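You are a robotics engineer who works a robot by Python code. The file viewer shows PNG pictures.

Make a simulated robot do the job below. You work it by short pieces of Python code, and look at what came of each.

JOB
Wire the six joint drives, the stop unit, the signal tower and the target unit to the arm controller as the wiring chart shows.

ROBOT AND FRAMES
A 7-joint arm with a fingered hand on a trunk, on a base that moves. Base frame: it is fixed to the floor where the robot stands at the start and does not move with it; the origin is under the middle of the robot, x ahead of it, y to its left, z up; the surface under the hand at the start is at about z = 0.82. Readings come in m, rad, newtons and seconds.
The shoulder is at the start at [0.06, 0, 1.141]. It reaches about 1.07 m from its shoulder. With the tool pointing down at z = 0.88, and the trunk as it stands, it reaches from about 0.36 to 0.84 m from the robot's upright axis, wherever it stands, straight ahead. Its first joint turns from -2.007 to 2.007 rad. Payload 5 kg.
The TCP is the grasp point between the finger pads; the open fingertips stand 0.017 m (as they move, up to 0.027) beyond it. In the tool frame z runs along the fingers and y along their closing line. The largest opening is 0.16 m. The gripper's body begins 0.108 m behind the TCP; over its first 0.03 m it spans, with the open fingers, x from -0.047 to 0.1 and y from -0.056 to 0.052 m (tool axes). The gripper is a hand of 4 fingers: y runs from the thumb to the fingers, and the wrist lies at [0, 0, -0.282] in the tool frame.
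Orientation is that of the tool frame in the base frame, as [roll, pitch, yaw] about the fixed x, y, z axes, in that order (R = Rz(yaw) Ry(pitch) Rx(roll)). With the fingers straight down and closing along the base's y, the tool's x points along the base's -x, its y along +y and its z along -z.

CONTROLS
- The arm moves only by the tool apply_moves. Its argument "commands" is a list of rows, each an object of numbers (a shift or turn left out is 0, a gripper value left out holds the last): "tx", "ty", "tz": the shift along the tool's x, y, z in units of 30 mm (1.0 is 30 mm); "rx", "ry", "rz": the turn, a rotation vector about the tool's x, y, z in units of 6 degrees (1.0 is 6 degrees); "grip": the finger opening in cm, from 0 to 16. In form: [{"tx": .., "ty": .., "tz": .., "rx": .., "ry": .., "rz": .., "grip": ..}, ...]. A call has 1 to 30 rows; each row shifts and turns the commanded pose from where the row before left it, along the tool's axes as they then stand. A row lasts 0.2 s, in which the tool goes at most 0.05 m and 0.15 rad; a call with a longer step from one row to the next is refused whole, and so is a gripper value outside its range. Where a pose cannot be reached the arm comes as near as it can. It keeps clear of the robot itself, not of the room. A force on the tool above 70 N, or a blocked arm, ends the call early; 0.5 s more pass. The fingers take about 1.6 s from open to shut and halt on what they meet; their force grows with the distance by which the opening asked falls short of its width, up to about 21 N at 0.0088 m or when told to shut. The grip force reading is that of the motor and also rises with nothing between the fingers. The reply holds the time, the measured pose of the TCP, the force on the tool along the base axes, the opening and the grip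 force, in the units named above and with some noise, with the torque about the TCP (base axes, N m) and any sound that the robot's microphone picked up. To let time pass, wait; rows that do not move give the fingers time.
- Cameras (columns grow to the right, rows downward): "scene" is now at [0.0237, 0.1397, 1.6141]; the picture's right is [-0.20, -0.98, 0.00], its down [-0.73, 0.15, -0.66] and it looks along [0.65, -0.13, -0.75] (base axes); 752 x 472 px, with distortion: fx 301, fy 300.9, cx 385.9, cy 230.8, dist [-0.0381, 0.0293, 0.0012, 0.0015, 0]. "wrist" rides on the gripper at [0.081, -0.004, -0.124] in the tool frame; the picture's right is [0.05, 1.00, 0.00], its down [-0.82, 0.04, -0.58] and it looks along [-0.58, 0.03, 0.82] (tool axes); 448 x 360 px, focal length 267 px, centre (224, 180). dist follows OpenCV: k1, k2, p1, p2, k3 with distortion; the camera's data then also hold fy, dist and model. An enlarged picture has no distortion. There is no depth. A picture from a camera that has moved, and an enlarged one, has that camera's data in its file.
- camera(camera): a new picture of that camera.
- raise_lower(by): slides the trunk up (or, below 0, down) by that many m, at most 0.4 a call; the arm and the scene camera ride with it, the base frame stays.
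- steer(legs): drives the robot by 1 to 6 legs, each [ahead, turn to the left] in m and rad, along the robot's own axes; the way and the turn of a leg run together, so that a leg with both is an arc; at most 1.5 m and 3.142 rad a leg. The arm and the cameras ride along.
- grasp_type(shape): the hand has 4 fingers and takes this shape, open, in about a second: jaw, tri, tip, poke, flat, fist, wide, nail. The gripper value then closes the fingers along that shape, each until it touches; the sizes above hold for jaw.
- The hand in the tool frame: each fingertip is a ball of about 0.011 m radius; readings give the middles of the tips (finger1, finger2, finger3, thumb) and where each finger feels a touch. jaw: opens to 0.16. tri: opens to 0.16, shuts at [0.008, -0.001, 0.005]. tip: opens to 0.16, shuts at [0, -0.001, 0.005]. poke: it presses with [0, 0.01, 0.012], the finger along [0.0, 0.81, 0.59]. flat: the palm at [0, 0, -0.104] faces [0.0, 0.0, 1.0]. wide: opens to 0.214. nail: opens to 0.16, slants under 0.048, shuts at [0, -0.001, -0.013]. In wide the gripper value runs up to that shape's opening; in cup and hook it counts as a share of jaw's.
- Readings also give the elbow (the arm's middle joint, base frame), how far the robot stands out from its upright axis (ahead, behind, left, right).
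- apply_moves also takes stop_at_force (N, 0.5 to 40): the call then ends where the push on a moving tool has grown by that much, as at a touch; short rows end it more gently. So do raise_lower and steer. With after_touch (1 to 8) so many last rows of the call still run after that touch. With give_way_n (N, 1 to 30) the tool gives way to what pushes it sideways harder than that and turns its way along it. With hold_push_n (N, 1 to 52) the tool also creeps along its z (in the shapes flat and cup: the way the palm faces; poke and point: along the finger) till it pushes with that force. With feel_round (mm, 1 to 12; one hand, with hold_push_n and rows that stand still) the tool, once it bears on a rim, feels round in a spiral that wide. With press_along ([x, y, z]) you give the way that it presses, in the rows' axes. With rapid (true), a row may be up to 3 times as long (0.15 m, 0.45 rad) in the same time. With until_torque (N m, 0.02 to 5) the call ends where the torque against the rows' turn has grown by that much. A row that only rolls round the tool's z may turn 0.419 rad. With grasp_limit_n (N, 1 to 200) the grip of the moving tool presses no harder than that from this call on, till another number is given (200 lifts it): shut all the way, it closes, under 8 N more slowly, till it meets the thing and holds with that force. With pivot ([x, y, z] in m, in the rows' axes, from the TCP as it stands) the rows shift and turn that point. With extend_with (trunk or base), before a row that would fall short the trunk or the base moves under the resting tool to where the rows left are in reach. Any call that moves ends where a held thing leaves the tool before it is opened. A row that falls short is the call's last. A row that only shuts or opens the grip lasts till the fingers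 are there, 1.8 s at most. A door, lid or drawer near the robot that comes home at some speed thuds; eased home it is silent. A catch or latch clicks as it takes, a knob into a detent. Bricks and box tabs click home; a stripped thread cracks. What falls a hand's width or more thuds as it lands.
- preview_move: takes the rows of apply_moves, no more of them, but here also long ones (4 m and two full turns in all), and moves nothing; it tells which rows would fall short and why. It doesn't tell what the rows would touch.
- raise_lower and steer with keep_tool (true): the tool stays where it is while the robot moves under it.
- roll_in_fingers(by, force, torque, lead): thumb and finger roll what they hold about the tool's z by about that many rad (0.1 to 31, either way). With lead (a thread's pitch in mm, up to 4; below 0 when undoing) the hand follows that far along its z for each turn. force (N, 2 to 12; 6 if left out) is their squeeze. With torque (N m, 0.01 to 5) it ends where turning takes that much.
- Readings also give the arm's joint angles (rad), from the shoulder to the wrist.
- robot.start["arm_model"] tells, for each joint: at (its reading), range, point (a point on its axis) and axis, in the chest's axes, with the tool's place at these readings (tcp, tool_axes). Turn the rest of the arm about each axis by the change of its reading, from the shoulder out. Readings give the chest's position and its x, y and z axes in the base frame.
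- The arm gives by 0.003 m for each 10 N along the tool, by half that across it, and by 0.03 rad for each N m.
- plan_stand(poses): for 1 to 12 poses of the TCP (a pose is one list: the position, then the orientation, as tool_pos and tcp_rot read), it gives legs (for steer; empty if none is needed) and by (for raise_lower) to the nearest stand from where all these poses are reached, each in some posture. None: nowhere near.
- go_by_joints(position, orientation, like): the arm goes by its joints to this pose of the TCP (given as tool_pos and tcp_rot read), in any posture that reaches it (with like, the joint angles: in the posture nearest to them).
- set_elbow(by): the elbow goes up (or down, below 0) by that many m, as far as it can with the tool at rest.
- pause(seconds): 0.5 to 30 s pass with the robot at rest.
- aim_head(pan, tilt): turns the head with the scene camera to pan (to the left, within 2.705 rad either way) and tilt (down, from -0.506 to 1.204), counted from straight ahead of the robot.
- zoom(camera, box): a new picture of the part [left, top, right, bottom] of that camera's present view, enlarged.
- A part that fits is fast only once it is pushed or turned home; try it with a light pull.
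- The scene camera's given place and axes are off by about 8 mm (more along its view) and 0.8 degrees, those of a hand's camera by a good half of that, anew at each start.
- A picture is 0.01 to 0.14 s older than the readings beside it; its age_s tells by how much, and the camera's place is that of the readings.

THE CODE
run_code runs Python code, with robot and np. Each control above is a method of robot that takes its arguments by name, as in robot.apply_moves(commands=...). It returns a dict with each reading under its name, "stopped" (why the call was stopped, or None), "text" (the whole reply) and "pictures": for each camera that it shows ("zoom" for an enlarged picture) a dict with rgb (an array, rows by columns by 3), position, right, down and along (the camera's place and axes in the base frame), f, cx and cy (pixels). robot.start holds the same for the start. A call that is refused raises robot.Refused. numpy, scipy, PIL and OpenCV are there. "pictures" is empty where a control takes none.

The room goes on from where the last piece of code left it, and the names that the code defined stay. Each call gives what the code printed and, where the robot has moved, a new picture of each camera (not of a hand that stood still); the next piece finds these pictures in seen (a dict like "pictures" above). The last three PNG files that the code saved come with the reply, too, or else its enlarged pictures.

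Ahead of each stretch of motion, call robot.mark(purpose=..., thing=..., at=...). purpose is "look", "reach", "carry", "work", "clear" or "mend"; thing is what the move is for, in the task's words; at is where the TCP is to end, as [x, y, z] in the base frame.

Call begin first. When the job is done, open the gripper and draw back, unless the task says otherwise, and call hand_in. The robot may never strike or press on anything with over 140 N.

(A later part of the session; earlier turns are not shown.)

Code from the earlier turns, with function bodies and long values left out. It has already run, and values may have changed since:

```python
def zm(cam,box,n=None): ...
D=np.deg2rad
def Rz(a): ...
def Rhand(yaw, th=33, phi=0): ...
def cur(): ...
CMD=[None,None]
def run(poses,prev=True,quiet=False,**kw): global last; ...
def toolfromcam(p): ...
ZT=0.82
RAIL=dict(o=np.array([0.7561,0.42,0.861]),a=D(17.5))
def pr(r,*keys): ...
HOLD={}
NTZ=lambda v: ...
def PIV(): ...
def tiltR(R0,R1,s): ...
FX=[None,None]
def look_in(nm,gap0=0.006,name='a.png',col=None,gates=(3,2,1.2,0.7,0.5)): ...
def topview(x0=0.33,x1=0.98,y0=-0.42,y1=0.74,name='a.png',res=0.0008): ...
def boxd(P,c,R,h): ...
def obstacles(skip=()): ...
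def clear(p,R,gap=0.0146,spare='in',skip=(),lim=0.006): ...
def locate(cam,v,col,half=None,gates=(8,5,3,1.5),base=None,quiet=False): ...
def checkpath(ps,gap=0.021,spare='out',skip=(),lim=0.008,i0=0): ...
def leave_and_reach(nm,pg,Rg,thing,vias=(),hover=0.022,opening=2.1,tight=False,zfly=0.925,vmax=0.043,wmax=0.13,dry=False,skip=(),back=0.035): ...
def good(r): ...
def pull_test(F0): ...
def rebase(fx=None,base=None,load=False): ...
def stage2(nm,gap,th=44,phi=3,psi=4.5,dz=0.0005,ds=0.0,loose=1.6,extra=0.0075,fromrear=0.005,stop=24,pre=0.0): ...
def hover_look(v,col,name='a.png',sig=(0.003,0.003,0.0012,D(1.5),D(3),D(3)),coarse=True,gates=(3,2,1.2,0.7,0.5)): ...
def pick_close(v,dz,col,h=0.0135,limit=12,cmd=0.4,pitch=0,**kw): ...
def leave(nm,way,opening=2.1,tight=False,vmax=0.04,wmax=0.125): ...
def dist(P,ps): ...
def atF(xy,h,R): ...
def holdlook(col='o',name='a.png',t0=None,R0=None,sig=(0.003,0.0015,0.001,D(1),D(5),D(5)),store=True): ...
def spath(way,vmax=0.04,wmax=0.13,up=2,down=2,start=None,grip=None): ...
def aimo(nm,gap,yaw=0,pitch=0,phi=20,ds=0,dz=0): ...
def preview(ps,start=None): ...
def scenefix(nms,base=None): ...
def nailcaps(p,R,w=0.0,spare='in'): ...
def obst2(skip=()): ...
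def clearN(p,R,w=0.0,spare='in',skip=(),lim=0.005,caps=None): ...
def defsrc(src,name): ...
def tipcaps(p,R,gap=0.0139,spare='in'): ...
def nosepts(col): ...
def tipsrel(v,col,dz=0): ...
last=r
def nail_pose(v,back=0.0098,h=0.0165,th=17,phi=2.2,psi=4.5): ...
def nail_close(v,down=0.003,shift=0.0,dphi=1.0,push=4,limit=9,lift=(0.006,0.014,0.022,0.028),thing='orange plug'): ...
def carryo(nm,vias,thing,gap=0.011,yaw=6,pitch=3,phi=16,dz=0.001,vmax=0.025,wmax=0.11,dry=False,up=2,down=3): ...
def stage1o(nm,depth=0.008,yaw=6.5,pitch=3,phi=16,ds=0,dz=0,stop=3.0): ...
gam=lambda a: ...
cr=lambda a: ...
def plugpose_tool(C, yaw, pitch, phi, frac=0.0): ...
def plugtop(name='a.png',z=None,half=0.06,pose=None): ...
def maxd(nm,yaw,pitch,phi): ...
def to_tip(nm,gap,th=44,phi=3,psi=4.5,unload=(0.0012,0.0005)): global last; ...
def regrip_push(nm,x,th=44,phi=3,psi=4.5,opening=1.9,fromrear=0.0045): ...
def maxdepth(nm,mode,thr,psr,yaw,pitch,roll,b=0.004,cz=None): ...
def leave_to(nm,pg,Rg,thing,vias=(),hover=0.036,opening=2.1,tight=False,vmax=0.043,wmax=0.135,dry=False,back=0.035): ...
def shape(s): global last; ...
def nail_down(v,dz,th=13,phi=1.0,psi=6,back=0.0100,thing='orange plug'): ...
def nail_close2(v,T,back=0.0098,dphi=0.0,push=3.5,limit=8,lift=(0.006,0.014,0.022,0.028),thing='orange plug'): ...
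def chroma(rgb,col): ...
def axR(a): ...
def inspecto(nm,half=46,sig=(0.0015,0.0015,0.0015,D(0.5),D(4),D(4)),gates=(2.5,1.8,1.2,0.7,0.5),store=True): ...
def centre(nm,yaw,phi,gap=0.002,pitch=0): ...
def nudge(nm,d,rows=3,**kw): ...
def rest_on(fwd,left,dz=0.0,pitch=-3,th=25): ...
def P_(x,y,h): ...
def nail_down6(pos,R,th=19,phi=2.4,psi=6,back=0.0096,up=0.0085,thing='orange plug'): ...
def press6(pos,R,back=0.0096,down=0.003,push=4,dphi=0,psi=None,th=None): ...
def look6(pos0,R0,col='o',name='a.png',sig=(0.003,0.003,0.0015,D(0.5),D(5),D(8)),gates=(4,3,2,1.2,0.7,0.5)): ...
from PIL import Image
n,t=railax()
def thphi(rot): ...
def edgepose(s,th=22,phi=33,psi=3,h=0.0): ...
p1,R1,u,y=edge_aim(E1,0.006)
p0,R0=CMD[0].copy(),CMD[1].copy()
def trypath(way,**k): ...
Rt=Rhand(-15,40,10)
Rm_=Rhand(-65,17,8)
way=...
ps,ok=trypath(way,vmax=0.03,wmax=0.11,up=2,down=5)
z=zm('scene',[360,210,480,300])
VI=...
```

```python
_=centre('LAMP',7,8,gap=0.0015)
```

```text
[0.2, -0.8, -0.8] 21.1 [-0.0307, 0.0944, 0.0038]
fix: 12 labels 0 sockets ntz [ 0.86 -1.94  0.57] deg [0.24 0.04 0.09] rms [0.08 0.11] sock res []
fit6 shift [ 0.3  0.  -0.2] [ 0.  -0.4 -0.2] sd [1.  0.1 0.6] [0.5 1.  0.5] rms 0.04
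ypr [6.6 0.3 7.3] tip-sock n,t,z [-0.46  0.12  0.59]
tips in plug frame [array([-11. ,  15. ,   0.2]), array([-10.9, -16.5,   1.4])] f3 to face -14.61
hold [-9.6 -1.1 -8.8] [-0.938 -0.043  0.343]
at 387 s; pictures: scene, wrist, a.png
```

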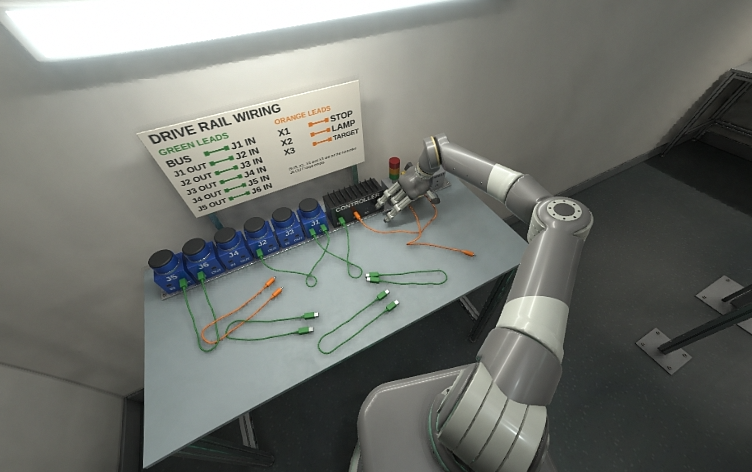

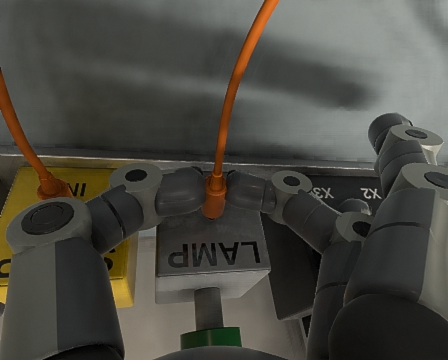

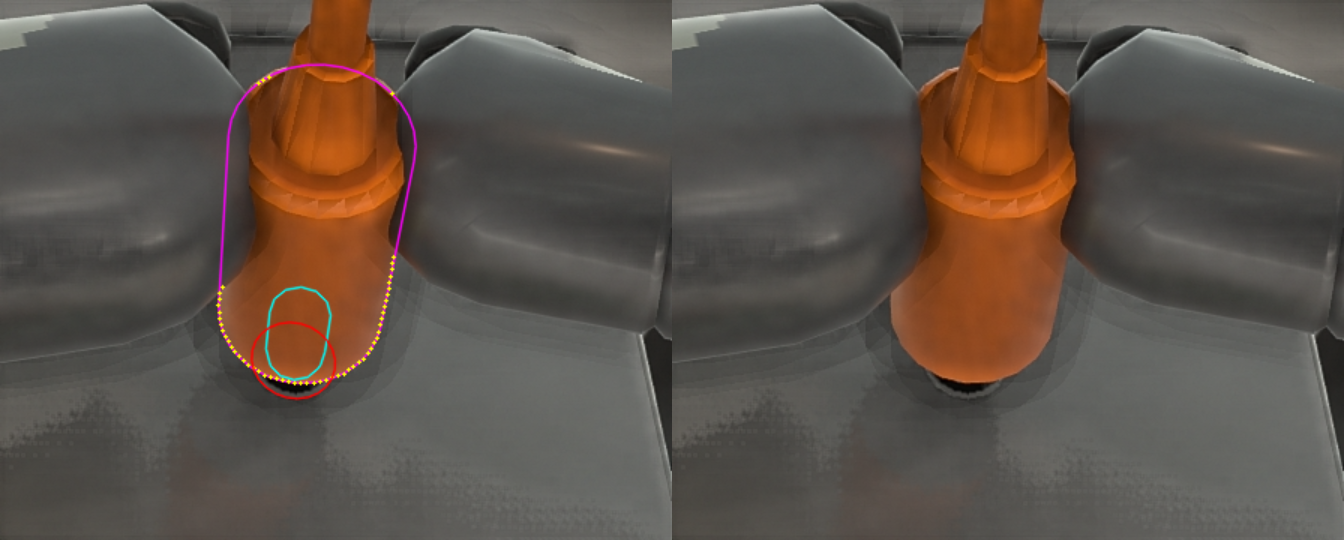

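```python
_=nudge('LAMP',(4.0,-1.0,-0.5),rows=3); print(NTZ(np.array(last['torque']))/1000)
```

```text
F [-1.5451  0.2505 -0.8   ] 21.5 0.0074 None [None, [0.0006, 0.0063, -0.0131], None, [-0.0001, -0.0079, -0.0131]] []
fix: 11 labels 0 sockets ntz [-0.01 -3.66  1.6 ] deg [0.27 0.04 0.14] rms [0.08 0.11] sock res []
fit6 shift [ 0.1  0.1 -0.2] [0.  0.3 0. ] sd [0.9 0.1 0.6] [0.5 0.9 0.6] rms 0.03
ypr [ 6.6 -0.1  7.4] tip-sock n,t,z [ 2.21 -0.22 -0.63]
tips in plug frame [array([-11. ,  14.9,   0.4]), array([-10.9, -16.6,   1.5])] f3 to face -11.92
hold [-9.6 -1.  -8.6] [-0.936 -0.043  0.349]
[0. 0. 0.]
at 387 s; pictures: scene, wrist, a.png
```

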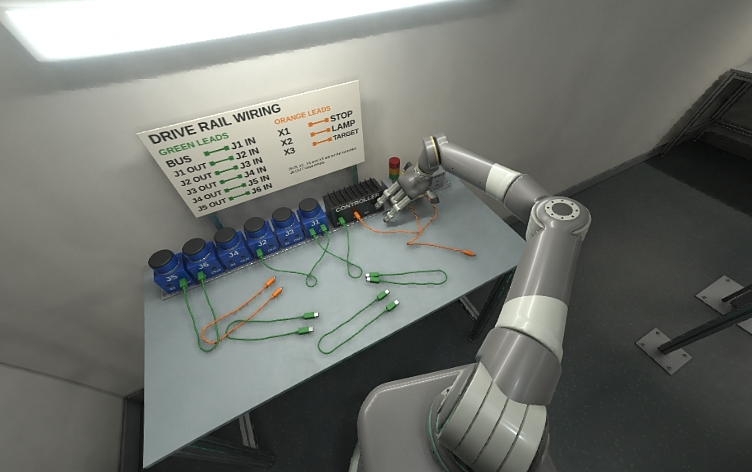

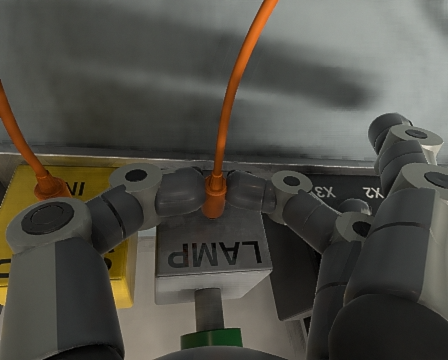

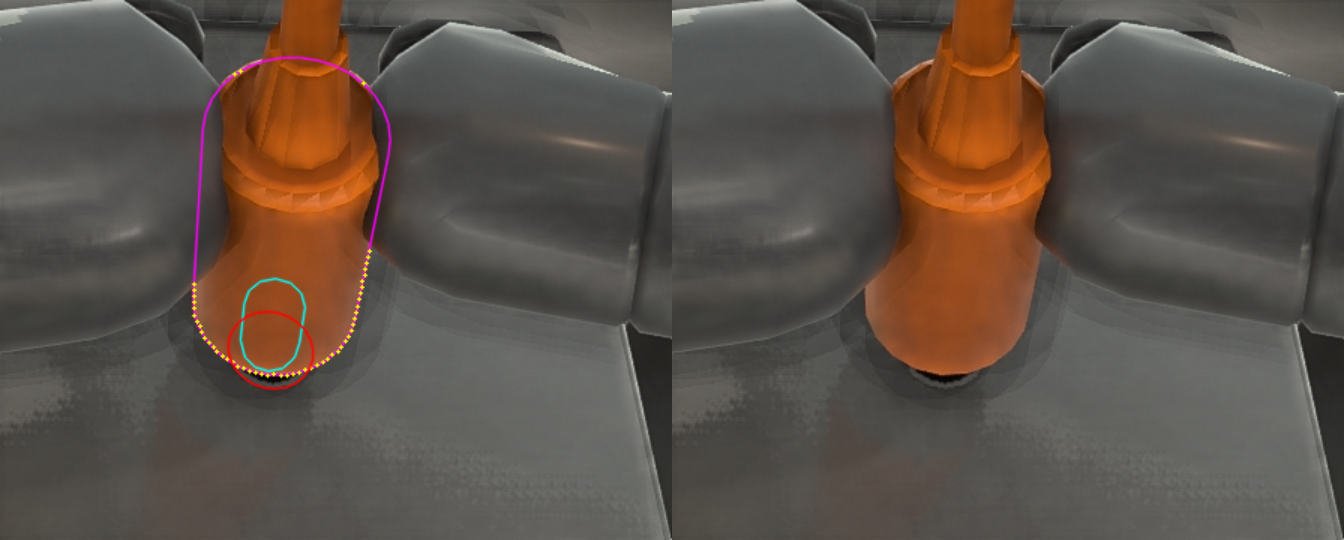

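```python
_=nudge('LAMP',(4.6,-3.4,0.0),rows=5,yaw=2.4); print(NTZ(np.array(last['torque']))/1000)
```

```text
F [-6.8128  4.3665 -0.1   ] 21.0 0.0074 None [None, [0.0002, 0.0066, -0.0131], None, [-0.0007, -0.0078, -0.0128]] []
fix: 11 labels 0 sockets ntz [ 0.25 -2.    1.25] deg [0.18 0.02 0.07] rms [0.07 0.1 ] sock res []
fit6 shift [-0.4 -0.5  0.3] [ 0.  -1.7 -4.4] sd [1.1 0.2 0.7] [0.5 1.4 0.8] rms 0.03
ypr [4.3 1.  7.7] tip-sock n,t,z [ 5.02 -0.3  -0.53]
tips in plug frame [array([-11.8,  14.6,   0.4]), array([ -8.6, -16.5,   2.1])] f3 to face -12.76
hold [-9.3 -1.5 -9.1] [-0.94  -0.12   0.319]
[ 0.0358  0.0531 -0.12  ]
at 389 s; pictures: scene, wrist, a.png
```

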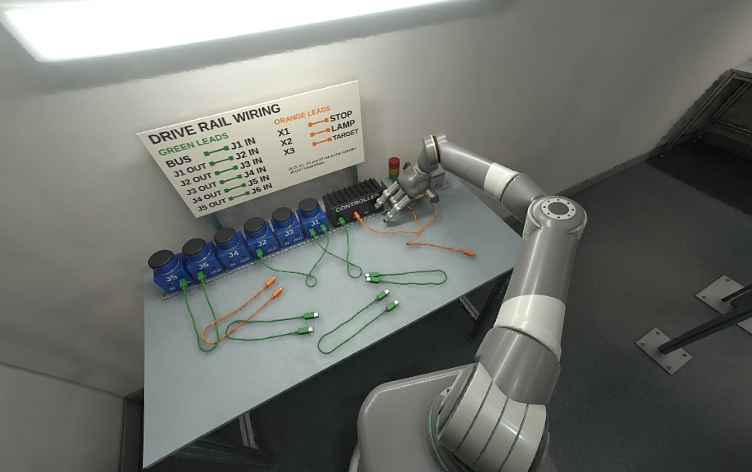

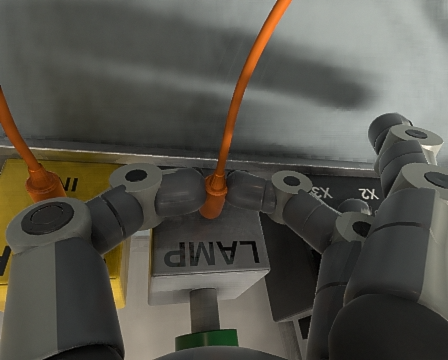

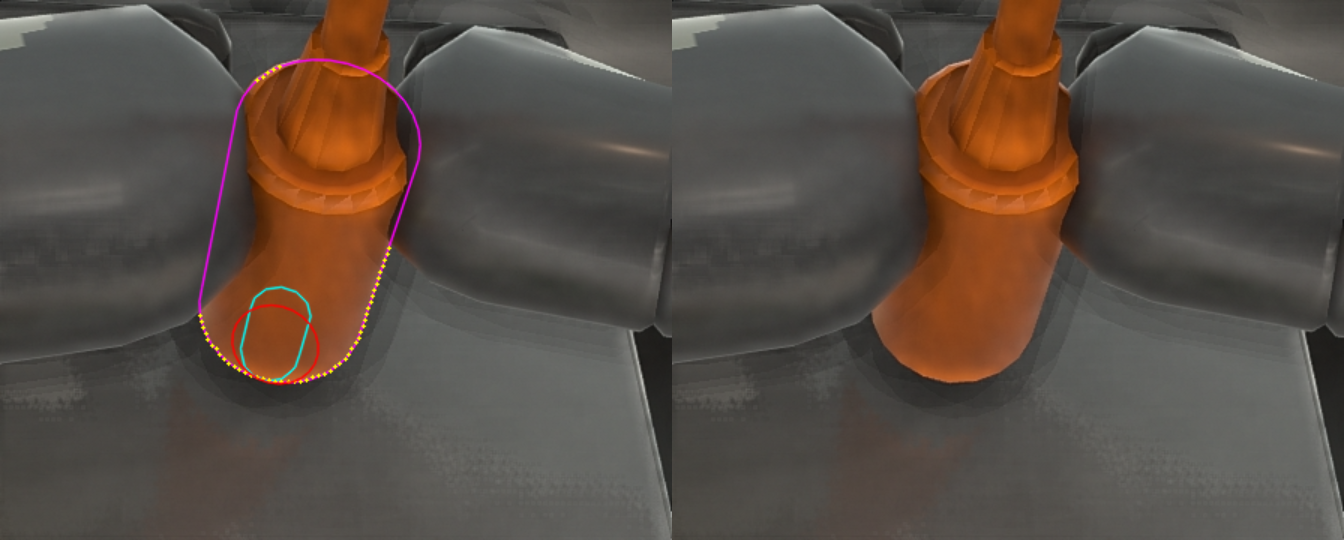

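```python
fx,base=FX; pT,RT=toolfromcam(fx(base)); PV=np.array([0,-0.0015,-0.010]); c=pT+RT@PV; Rr=Rz(D(1.8))@RT
cl=clearN(c+n*0.0052-t*0.001-Rr@PV,Rr,lim=0.006); print(cl)
if all(x[2]>0 for x in cl):
    rS=cur()[0]; nudge('LAMP',(8.5,-1.9,0.0),rows=5,yaw=1.8,look=False,stop_at_force=13); print('went',NTZ(cur()[0]-rS),NTZ(np.array(last['torque']))/1000,last['fingertips'][2])
    x,pos,R=look_in('LAMP',gap0=0.001,col='o',gates=(3,2,1.2,0.7))
```

```text
[('f3', 'unit6', 1.4), ('thumb', 'unit7', 2.5), ('thumb', 'unit8', 1.4), ('thumb', 'STOP', 4.1)]
F [-13.7268   5.0343  -2.1   ] 20.8 0.008 None [None, [0.0015, 0.0072, -0.0125], [-0.0394, 0.0927, 0.0073], [-0.0009, -0.0085, -0.0133]] ['heard: snap']
went [ 6.58 -1.61  1.  ] [ 0.0602  0.176  -0.13  ] [-0.0295, 0.0953, 0.0041]
fix: 10 labels 0 sockets ntz [ 0.28 -3.05  1.13] deg [0.14 0.03 0.18] rms [0.08 0.11] sock res []
tips to socket [array([-64.8, -87.3, -13.8]), array([-25.2, -12.6,   1.5]), array([-11. , -98.9,   6.9]), array([-18.8,  18. ,  -0.9])]
LAMP gap mm 0.3 (sd 0.7) yaw,pitch,roll [ 4.1 -1.   1. ] ds,dz [ 0.2 -0. ] rms 0.12
by the hold: gap -1.7 tip [10.91 -1.91 -0.39]
at 390 s; pictures: scene, wrist, a.png
```

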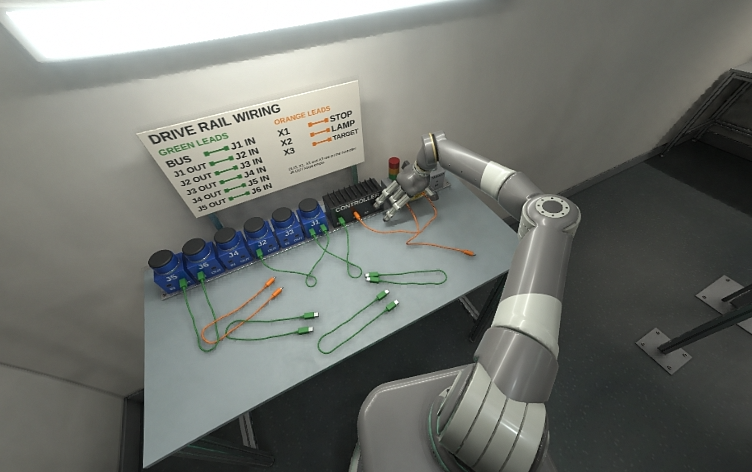

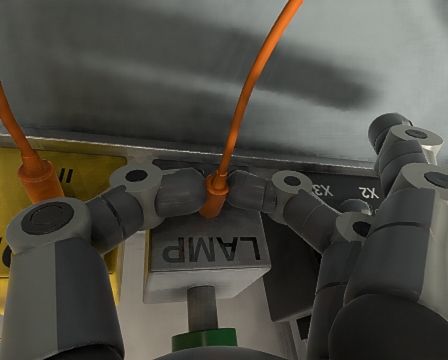

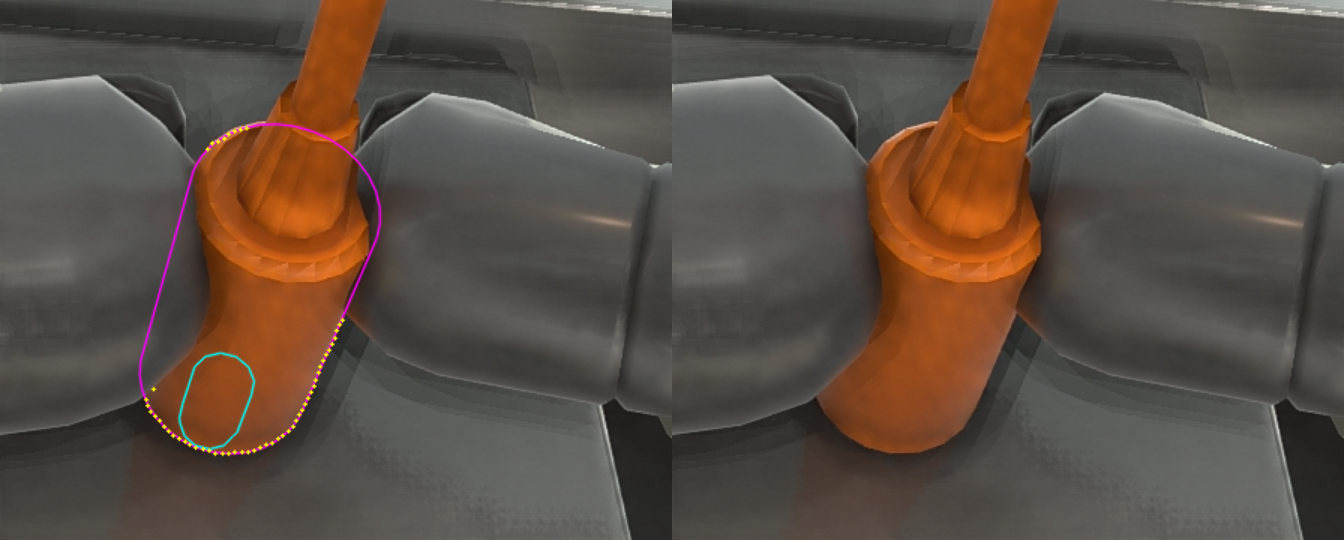

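```python
defsrc('''def pull_nail(F0,side=0.0014):
    n,t=railax(); p3,R3=CMD[0].copy(),CMD[1].copy(); rS=cur()[0]; b=(max(-F0,0)+6.5)/2700.; Rr=Rz(D(-1.0))@R3; PV=np.array([0,-0.0015,-0.010]); p4=p3+R3@PV-Rr@PV+t*side
    r=run([(p3-n*b*0.6+t*side*0.5,R3),(p4-n*b,Rr),(p4-n*b,Rr),(p4-n*b,Rr)],quiet=True,prev=False)
    print('pull: went',NTZ(cur()[0]-rS),'force ntz',NTZ(np.array(r['contact_force']))/1000,r.get('mean force'),heard(r),r['stopped'],touches(r)); return r
''','pull_nail')
r=pull_nail(-13.7); x,pos,R=look_in('LAMP',gap0=0.001,col='o',gates=(3,2,1.2,0.7),name='b.png')
base=topview(0.40,0.98,-0.46,0.2,res=0.0006)
```

```text
pull: went [-0.1  -0.35 -0.7 ] force ntz [3.4598 4.0149 0.3   ] [2.78, -3.37, -0.01] [] None [None, [0.0013, 0.0064, -0.0126], [-0.0388, 0.093, 0.0072], [0.0002, -0.0078, -0.0132]]
fix: 10 labels 0 sockets ntz [-0.64 -3.63  2.02] deg [0.26 0.04 0.19] rms [0.09 0.11] sock res []
tips to socket [array([-64.8, -88.4, -14. ]), array([-26.1, -13.1,   1.5]), array([-10.9, -99.4,   6.9]), array([-20. ,  17.4,  -0.8])]
LAMP gap mm 0.3 (sd 0.7) yaw,pitch,roll [ 3.3 -0.7  0.5] ds,dz [ 0.2 -0. ] rms 0.04
by the hold: gap -0.7 tip [ 9.93 -2.07 -0.18]
at 391 s; pictures: scene, wrist, b.png, a.png
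```

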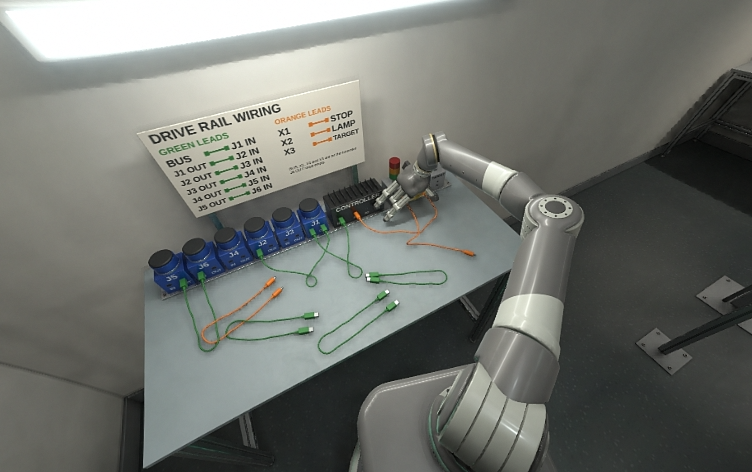

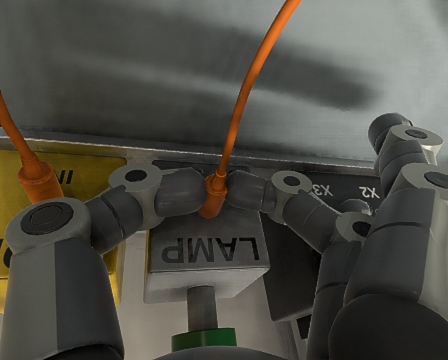

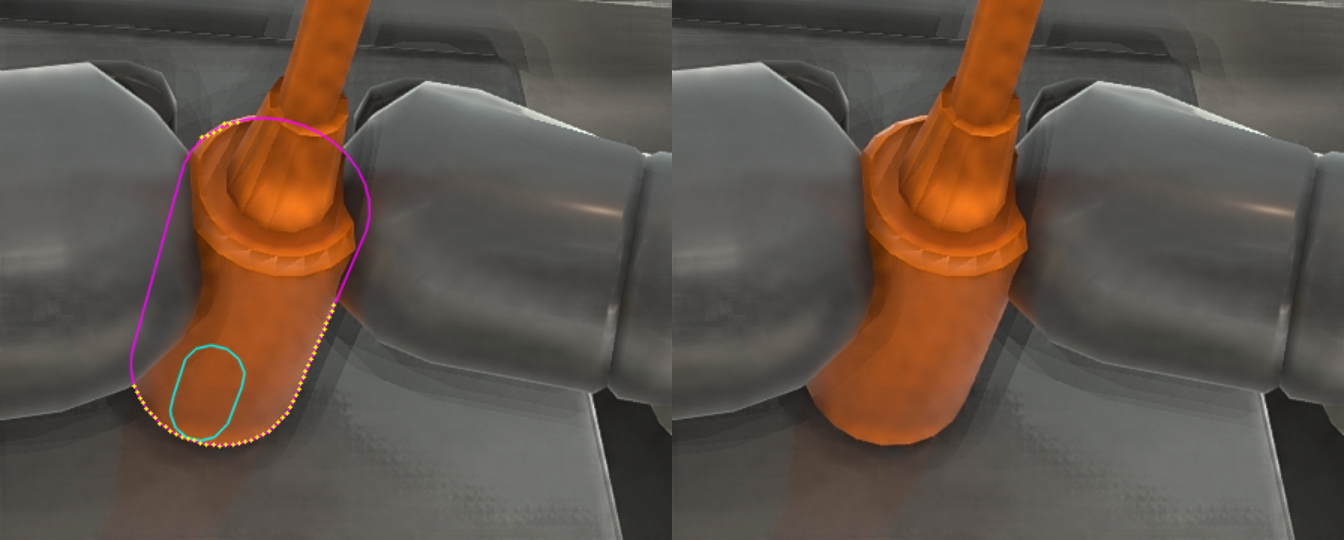

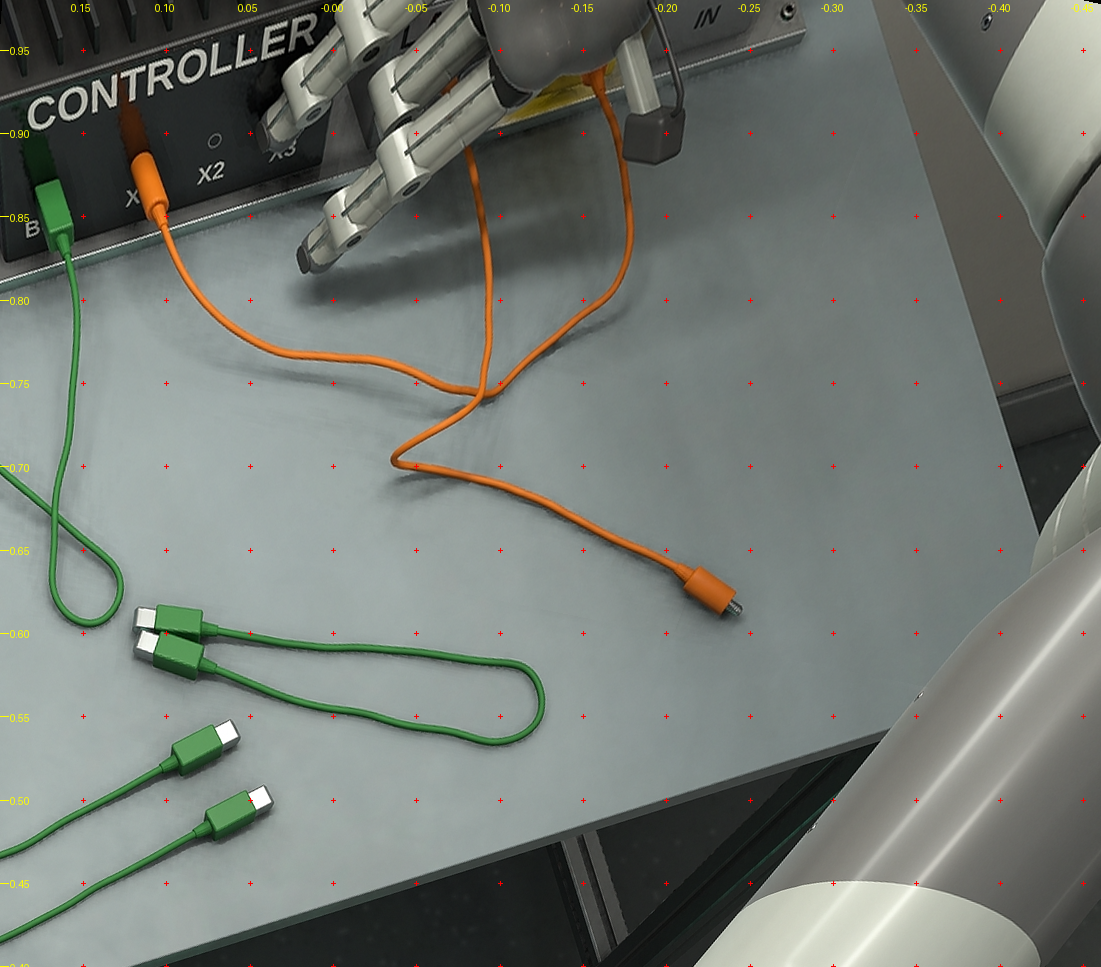

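```python
v,im,_=locate('scene',[0.622,-0.222,D(-124)],'o',base=base); Image.fromarray(im).resize((660,660)).save('b.png')
v[:2]+=[-0.002,-0.003]
pg,Rg=nail_pose(v,back=0.0100,h=0.0168,th=13,phi=1.5,psi=3)
r=leave_to('LAMP',pg,Rg,'orange plug',vias=[((0.74,-0.15,0.93),0.45)],hover=0.015,opening=2.2,tight=True)
if not r['stopped']: v,dz=hover_look(v,'o')
```

```text
scene at [ 0.6237 -0.2242] yaw -125.2 rms 0.17
22 rows; near {('thumb', 'LAMP'): (4.1, 0), ('thumb', 'bench'): (2.4, 21), ('finger', 'bench'): (4.0, 21)} 
clock 398.2 | stopped None | tool_pos [0.6253, -0.2196, 0.8427] | contact_force [0.2, -0.7, 0.0] | gripper_width 0.0216 | joint angles [1.176, 1.276, 1.276, 1.826, -1.983, 1.702, 0.639]
plug [ 0.6189 -0.2292] shift mm [-2.8 -2. ] dz mm -2.5 roll,pitch [0.  0.3] yaw -125.2 (was -125.2) rms 0.08 sd [0.3 0.5 0.6]
at 398 s; pictures: scene, wrist, b.png, a.png
```

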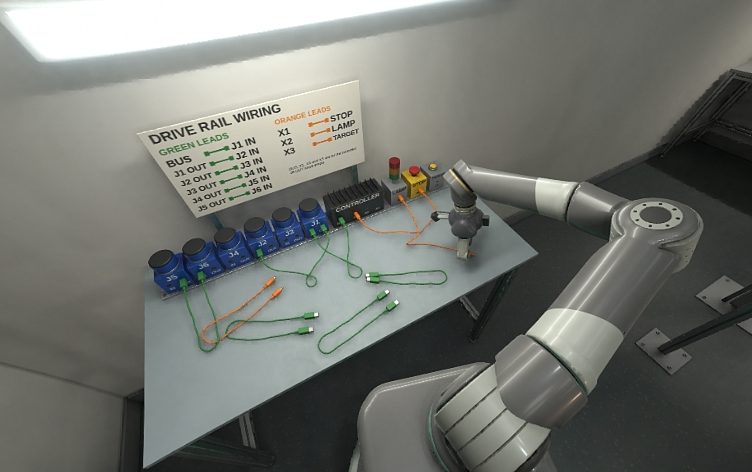

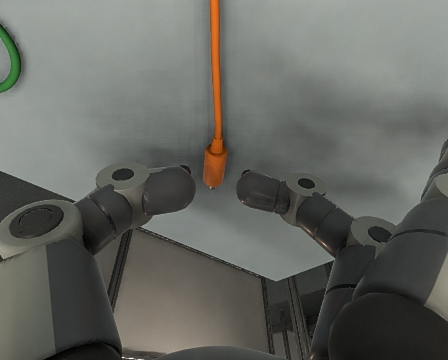

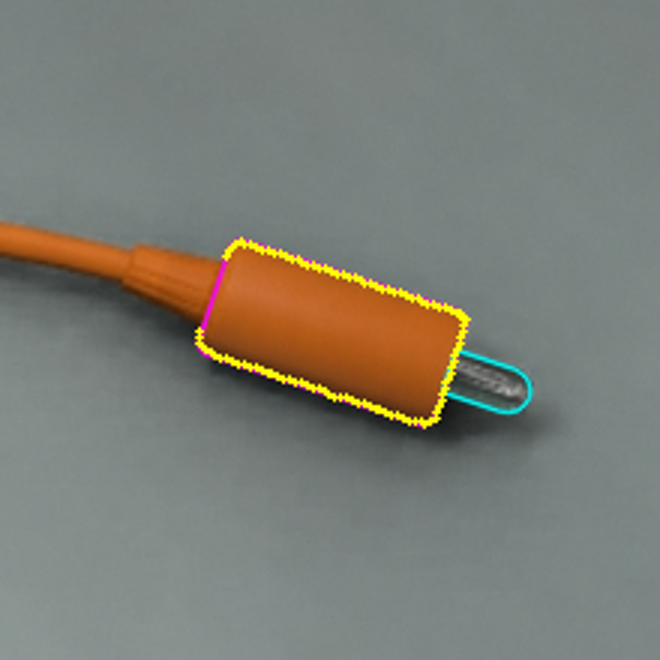

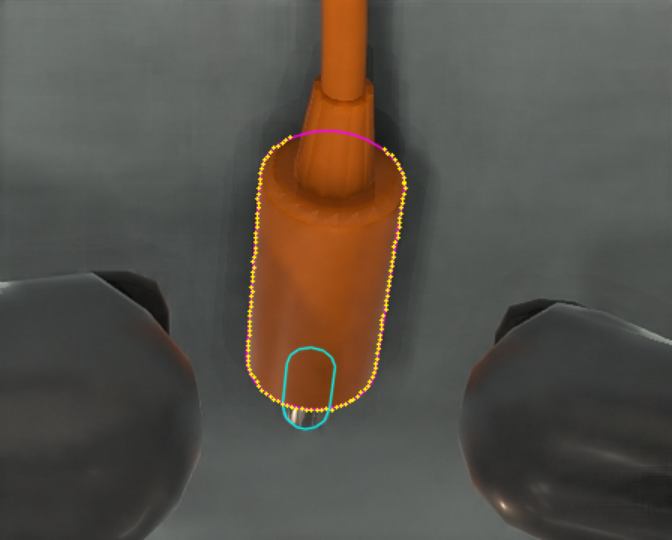

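```python
defsrc('''def nail_pick(v,dz,th=13,phi=1.5,psi=3,back=0.0092,limit=6,dphi=8,thing='orange plug',lift=(0.006,0.014,0.021,0.025)):
    rebase(); pg,Rg=nail_pose(v,back=back,h=0.0140+dz,th=th,phi=phi,psi=psi); p0,R0=CMD[0].copy(),CMD[1].copy()
    ps=[(p0+(pg-p0)*np.array([a,a,s]),tiltR(R0,Rg,a)) for a,s in ((0.6,0.15),(1,0.45),(1,0.75),(1,0.93))]
    robot.mark(purpose='reach',thing=thing,at=[float(x) for x in pg]); r=run(ps,quiet=True)
    r=run([(pg,Rg)]*3,hold_push_n=3,quiet=True,prev=False); print(r['contact_force'],touches(r))
    v3,dz3=hover_look(v,'o',coarse=False); T=tipsrel(v3,'o',dz3)
    if T[1][2]>10 or T[3][2]>10 or abs(T[1][1]+T[3][1]+2.5)>7: print('NOT DOWN'); return r
    CMD[0]=cur()[0]; c0=CMD[0]+Rg@NAILM; ps=[(CMD[0].copy(),Rg,0.0)]
    for z in lift:
        Rr=Rg@Rx(-D(dphi*z/lift[-1])); ps.append((c0+[0,0,z]-Rr@NAILM,Rr))
    robot.mark(purpose='carry',thing=thing,at=[float(x) for x in ps[-1][0]])
    r=run(ps,grasp_limit_n=limit,quiet=True,prev=False); pr(r)
    if touches(r)[1] and touches(r)[3]:
        Rp=Rg.T@Rz(v3[2]+D(1)); holdlook('o',name='b.png',t0=NAILM+Rp@np.array([0.009,0,-0.007]),R0=Rp,sig=(0.002,0.0015,0.002,D(1),D(6),D(4)))
    return r
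''','nail_pick')
r=nail_pick(v,dz)
```

```text
[-2.2, -0.4, 4.1] [None, None, None, [0.0083, -0.0141, -0.0015]]
plug [ 0.6174 -0.2289] shift mm [-1.5  0.3] dz mm -3.0 roll,pitch [0.1 0.9] yaw -125.1 (was -125.2) rms 0.07 sd [0.3 0.5 0.5]
tips in plug frame [array([-45.5, 123.8,   5.1]), array([-10. ,  21.8,   6.2]), array([ 12.4, 126.9,  18. ]), array([ -8.2, -22.9,   7.3])]
clock: 401.7 | tool_pos: [0.6256, -0.2253, 0.8446] | tcp_rot: [2.984, 0.232, 1.013] | contact_force: [0.3, -0.9, -0.1] | torque: [0.01, 0.03, 0.0] | gripper_width: 0.0073 | grip_force: 5.8 | fingertips: [[0.0297, 0.1067, -0.0019], [-0.0005, 0.013, -0.0122], [-0.0297, 0.107, -0.0015], [0.0, -0.0183, -0.0141]] | touch: [-, [0.0006, 0.0041, -0.0095], -, [0.0, -0.0082, -0.0099]] | joint angles: [1.222, 1.255, 1.283, 1.944, -2.087, 1.627, 0.761] | 
fit6 shift [ 0.1 -0.4  0.1] [ 0.  -0.3  0.3] sd [1.1 0.1 0.9] [1.  1.4 0.3] rms 0.08
plug in tool mm [-7.3 -2.2 -4. ] axis [-0.975 -0.033  0.218] tips in plug frame [array([-8.9, 14.7,  6.8]), array([ -8.8, -16.6,   7.8])]
at 402 s; pictures: scene, wrist, a.png, b.png
```

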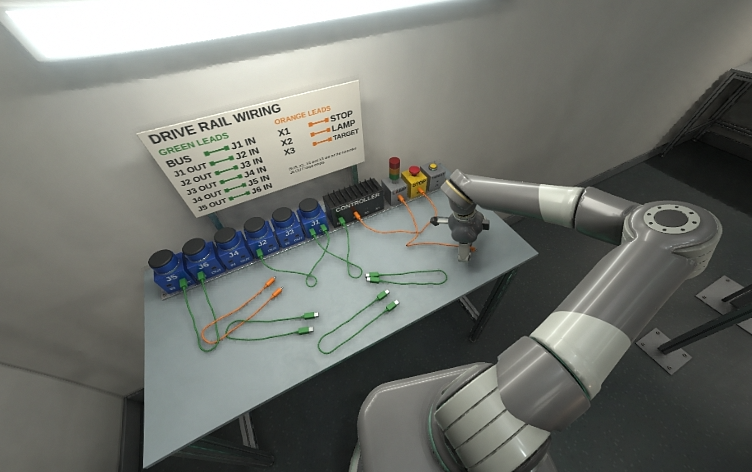

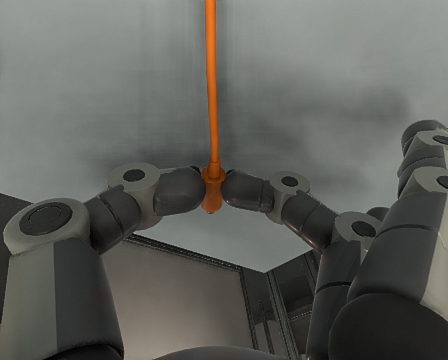

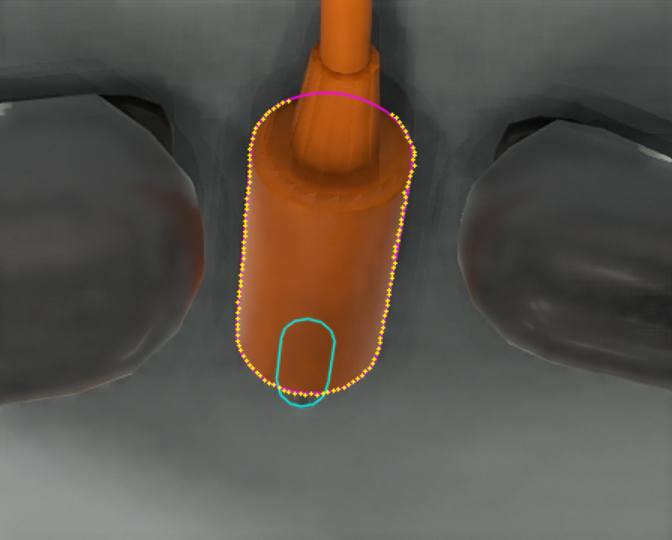

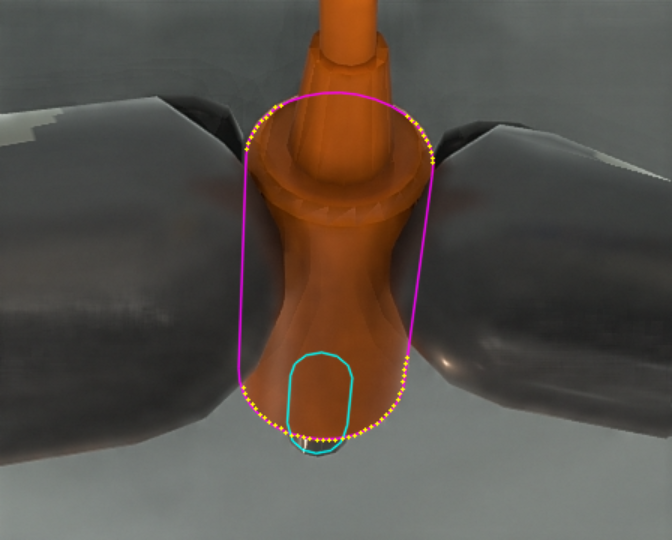

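```python
H0=dict(HOLD)
def deephold(th,psi=2.5):
    a=np.array([-np.cos(D(th))*np.cos(D(psi)),-np.sin(D(psi)),np.sin(D(th))*np.cos(D(psi))]); HOLD.update(t=np.array([0,-0.0012,-0.0126])+a*0.0103,R=axR(a))
for th in (14,20,26,32):
    for ph in (14,18,22,26):
        deephold(th,10); c1=clearN(*aimo('X2',-0.0105,3,0,ph),lim=0.004); deephold(th); c0=clearN(*aimo('X2',-0.002,6.6,0,ph),lim=0.004); print(th,ph,c0,'|',c1)
HOLD.update(H0); rebase(); p0,R0=CMD[0].copy(),CMD[1].copy()
for s,th,ph in ((0.61,22,36),(0.59,22,35),(0.57,20,35),(0.61,26,35)):
    E1=RAIL['o']+n*(-0.4210)+t*s; E1[2]=ZT-0.002; p1,R1,u,y=edge_aim(E1,0.006,th=th,phi=ph)
    trypath([(p1+u*0.012+[0,0,0.01],R1),(p1,R1),(p1-u*0.02,R1)],vmax=0.02)
```

```text
14 14 [('f3', 'unit6', 3.5), ('finger', 'X1', 0.5), ('finger', 'X1tail', 3.0), ('f3', 'BUS', -2.7)] | [('thumb', 'unit6', -0.2), ('f3', 'unit6', 1.8), ('finger', 'X1', -1.0), ('finger', 'X1tail', 2.1), ('f3', 'BUS', -1.9)]
14 18 [('f3', 'unit6', 3.4), ('finger', 'X1', 3.1), ('f3', 'BUS', 3.8)] | [('thumb', 'unit6', -0.1), ('f3', 'unit6', 1.7), ('finger', 'X1', 1.1)]
14 22 [('f3', 'unit6', 3.2)] | [('thumb', 'unit6', -0.1), ('f3', 'unit6', 1.6), ('finger', 'X1', 3.3)]
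14 26 [('f3', 'unit6', 2.9)] | [('thumb', 'unit6', -0.0), ('f3', 'unit6', 1.4)]
20 14 [('f3', 'unit6', 2.7), ('finger', 'X1', 1.2), ('finger', 'X1tail', 1.9), ('f3', 'BUS', 0.0)] | [('thumb', 'unit6', -0.1), ('f3', 'unit6', 1.3), ('finger', 'X1', -1.0), ('finger', 'X1tail', 0.9), ('f3', 'BUS', 0.8), ('f1', 'BUStail', 4.0)]
20 18 [('f3', 'unit6', 2.5), ('finger', 'X1', 3.8)] | [('thumb', 'unit6', -0.1), ('f3', 'unit6', 1.2), ('finger', 'X1', 0.9), ('finger', 'X1tail', 3.5), ('f1', 'BUStail', 3.8)]
20 22 [('f3', 'unit6', 2.3)] | [('thumb', 'unit6', -0.0), ('f3', 'unit6', 1.2), ('finger', 'X1', 3.0)]
20 26 [('f3', 'unit6', 2.1)] | [('thumb', 'unit6', 0.0), ('f3', 'unit6', 1.0)]
26 14 [('f3', 'unit6', 2.3), ('finger', 'X1', 1.9), ('finger', 'X1tail', 1.1), ('f3', 'BUS', 2.5), ('f1', 'BUStail', 3.5)] | [('thumb', 'unit6', 0.1), ('f3', 'unit6', 0.9), ('finger', 'X1', -1.1), ('finger', 'X1tail', 0.0), ('f3', 'BUS', 3.2), ('f1', 'BUStail', 1.9)]
26 18 [('f3', 'unit6', 2.1), ('finger', 'X1tail', 3.0), ('f1', 'BUStail', 3.0)] | [('thumb', 'unit6', 0.1), ('f3', 'unit6', 0.8), ('finger', 'X1', 0.6), ('finger', 'X1tail', 2.1), ('f1', 'BUStail', 0.9)]
26 22 [('f3', 'unit6', 1.9), ('f1', 'BUStail', 3.3)] | [('thumb', 'unit6', 0.2), ('f3', 'unit6', 0.8), ('finger', 'X1', 2.5), ('f1', 'BUStail', 1.0)]
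26 26 [('f3', 'unit6', 1.6)] | [('thumb', 'unit6', 0.2), ('f3', 'unit6', 0.6), ('f1', 'BUStail', 3.2)]
32 14 [('f3', 'unit6', 2.2), ('finger', 'X1', 2.4), ('finger', 'X1tail', 0.8), ('f1', 'BUStail', 2.0)] | [('thumb', 'unit6', 0.4), ('f3', 'unit6', 0.9), ('finger', 'X1', -1.2), ('finger', 'X1tail', -0.3), ('f1', 'BUStail', 0.9)]
32 18 [('f3', 'unit6', 2.0), ('finger', 'X1tail', 1.7), ('f1', 'BUStail', -0.1)] | [('thumb', 'unit6', 0.5), ('f3', 'unit6', 0.8), ('finger', 'X1', 0.2), ('finger', 'X1tail', 0.6), ('f1', 'BUStail', -2.1)]
32 22 [('f3', 'unit6', 1.8), ('f1', 'BUStail', -0.2)] | [('thumb', 'unit6', 0.5), ('f3', 'unit6', 0.7), ('finger', 'X1', 1.9), ('finger', 'X1tail', 3.0), ('f1', 'BUStail', -2.3)]
32 26 [('f3', 'unit6', 1.6), ('f1', 'BUStail', 1.3)] | [('thumb', 'unit6', 0.5), ('f3', 'unit6', 0.6), ('finger', 'X1', 3.7), ('f1', 'BUStail', -1.5)]
13 every row is in reach
13 would fall short: row 10 (row 10: joint 1, 4 at its end (1 is at the shoulder); short by 0.004 m and 0.105 rad; another posture of the arm reaches the last pose; with extend_with the robot looks for a place from which the rows are in reach)
13 would fall short: row 9, 10 (row 9: joint 4 at its end (1 is at the shoulder); short by 0.005 m and 0.105 rad; another posture of the arm reaches the last pose; with extend_with the robot looks for a place from which the rows are in reach)
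13 every row is in reach
at 402 s; pictures: scene, wrist
```

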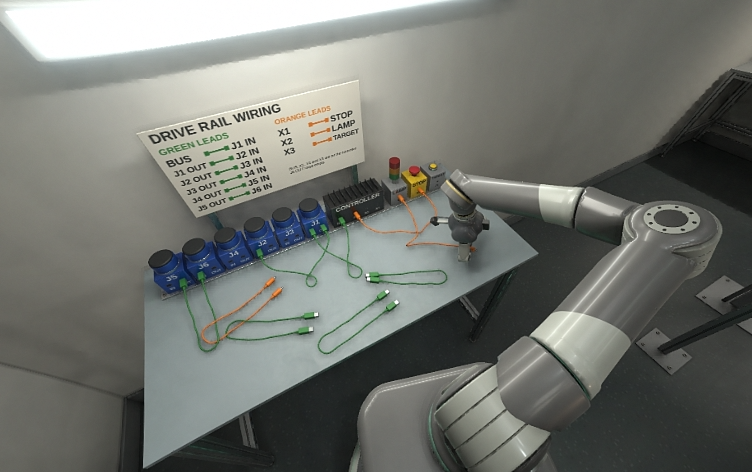

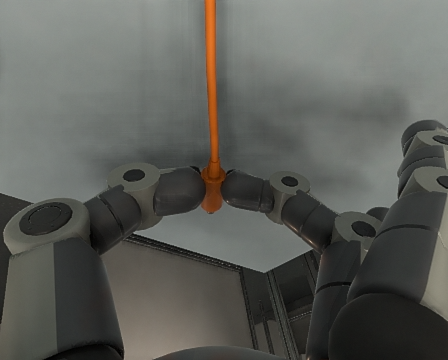

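```python
defsrc('''def edge_see(E,y,u,name='a.png'):
    # sideways offset of the bench's corner line from the held plug, seen from the wrist
    b=robot.camera(camera='wrist')['pictures']['wrist']; pc=cal(b); n,t=railax(); pos,R=plugnow(b); q=pos-R[:,0]*0.009
    Zs=[cal(zm('wrist',[150,yy,270,yy+96])) for yy in (20,100,180)]
    res=0.00012; ss=np.arange(0.075,-0.06,-res); yy=np.arange(0.012,-0.012,-res); P0=q+u*((E-q)@u); P=P0+ss[:,None,None]*t+yy[None,:,None]*y; out=np.zeros(P.shape,'u1')
    for z in Zs:
        uv=PJ(z,P.reshape(-1,3)).reshape(*P.shape[:2],2).astype('f4')-0.5; m=(uv[...,0]>0)&(uv[...,0]<z['rgb'].shape[1]-1)&(uv[...,1]>0)&(uv[...,1]<z['rgb'].shape[0]-1)
        out[m]=cv2.remap(z['rgb'],uv[...,0],uv[...,1],cv2.INTER_LINEAR)[m]
    f=out.astype('f4'); col=cv2.dilate(((f[...,0]-f[...,2])>12).astype('u1'),np.ones((13,13),'u1'))>0
    G=cv2.GaussianBlur(np.log(f.mean(2)+5),(0,0),2.0); g=-np.gradient(G,axis=1); g[col]=0; g[:,np.abs(yy)>0.007]=0; j=g.argmax(1); ok=(g.max(1)>0.012)&((ss>0.036)|(ss<-0.016))&(f.mean(2).min(1)>3)
    X=ss[ok]; Y=yy[j][ok]; s=least_squares(lambda x:np.r_[(x[0]+x[1]*X-Y)*1000,x[1]*30],[np.median(Y[X>0]),0],loss='cauchy',f_scale=0.25); inl=np.abs(s.fun[:-1])<0.4
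    o=np.clip(f**0.8*3.3,0,255).astype('u1')
    for i in range(0,len(ss),14): cv2.circle(o,(int((0.012-s.x[0]-s.x[1]*ss[i])/res),i),1,(0,0,255),-1)
    Image.fromarray(np.ascontiguousarray(np.rot90(o))).save(name); print('edge is %.1f mm to the finger side, slope %.1f deg, inliers %d ahead %d behind'%(s.x[0]*1000,np.degrees(s.x[1]),inl[X>0].sum(),inl[X<0].sum()))
    return s.x[0]
''','edge_see')
E1=RAIL['o']+n*(-0.4215)+t*0.614; E1[2]=ZT-0.002; p1,R1,u,y=edge_aim(E1,0.006,th=21,phi=36)
ps,ok=trypath([(p0*0.45+p1*0.55+[0,0,0.016],tiltR(R0,R1,0.55)),(p1+[0.003,0.001,0.011],tiltR(R0,R1,0.93)),(p1,R1)],vmax=0.018,wmax=0.12,up=1,down=2)
print(preview(ps+[(p1-u*0.018,R1)])[:100])
if ok:
    robot.mark(purpose='carry',thing='orange plug to the bench edge, for a deeper pinch',at=[float(x) for x in p1])
    r=run(ps,quiet=True,prev=False); pr(r); holdlook('o',name='b.png'); oy=edge_see(E1,y,u)
```

```text
10 every row is in reach
every row is in reach
fingertips at the last pose, as now bent (base frame): [[0.61, -0.224, 0.868],
clock: 404.2 | tool_pos: [0.5221, -0.2816, 0.8262] | tcp_rot: [2.47, 0.297, 1.653] | contact_force: [0.3, -0.7, 0.1] | torque: [0.0, 0.02, -0.03] | gripper_width: 0.0061 | grip_force: 6.0 | fingertips: [[0.0302, 0.0957, 0.0035], [-0.0002, 0.0121, -0.0103], [-0.0302, 0.0943, 0.0033], [0.0, -0.0183, -0.0141]] | touch: [-, [0.0013, 0.0037, -0.0087], -, [-0.001, -0.0083, -0.0083]] | joint angles: [1.967, 1.262, 1.096, 2.489, -2.808, 0.768, 0.703] | 
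fit6 shift [-0.4 -0.3  0.2] [ 0.  -1.6 -1.1] sd [1.  0.1 0.8] [1.  1.3 0.3] rms 0.06
plug in tool mm [-7.  -2.5 -4.3] axis [-0.98  -0.052  0.191] tips in plug frame [array([-8.5, 14. ,  4.9]), array([ -7.9, -16.5,   7.8])]
edge is -0.4 mm to the finger side, slope 0.0 deg, inliers 28 ahead 296 behind
at 405 s; pictures: scene, wrist, b.png, a.png
```

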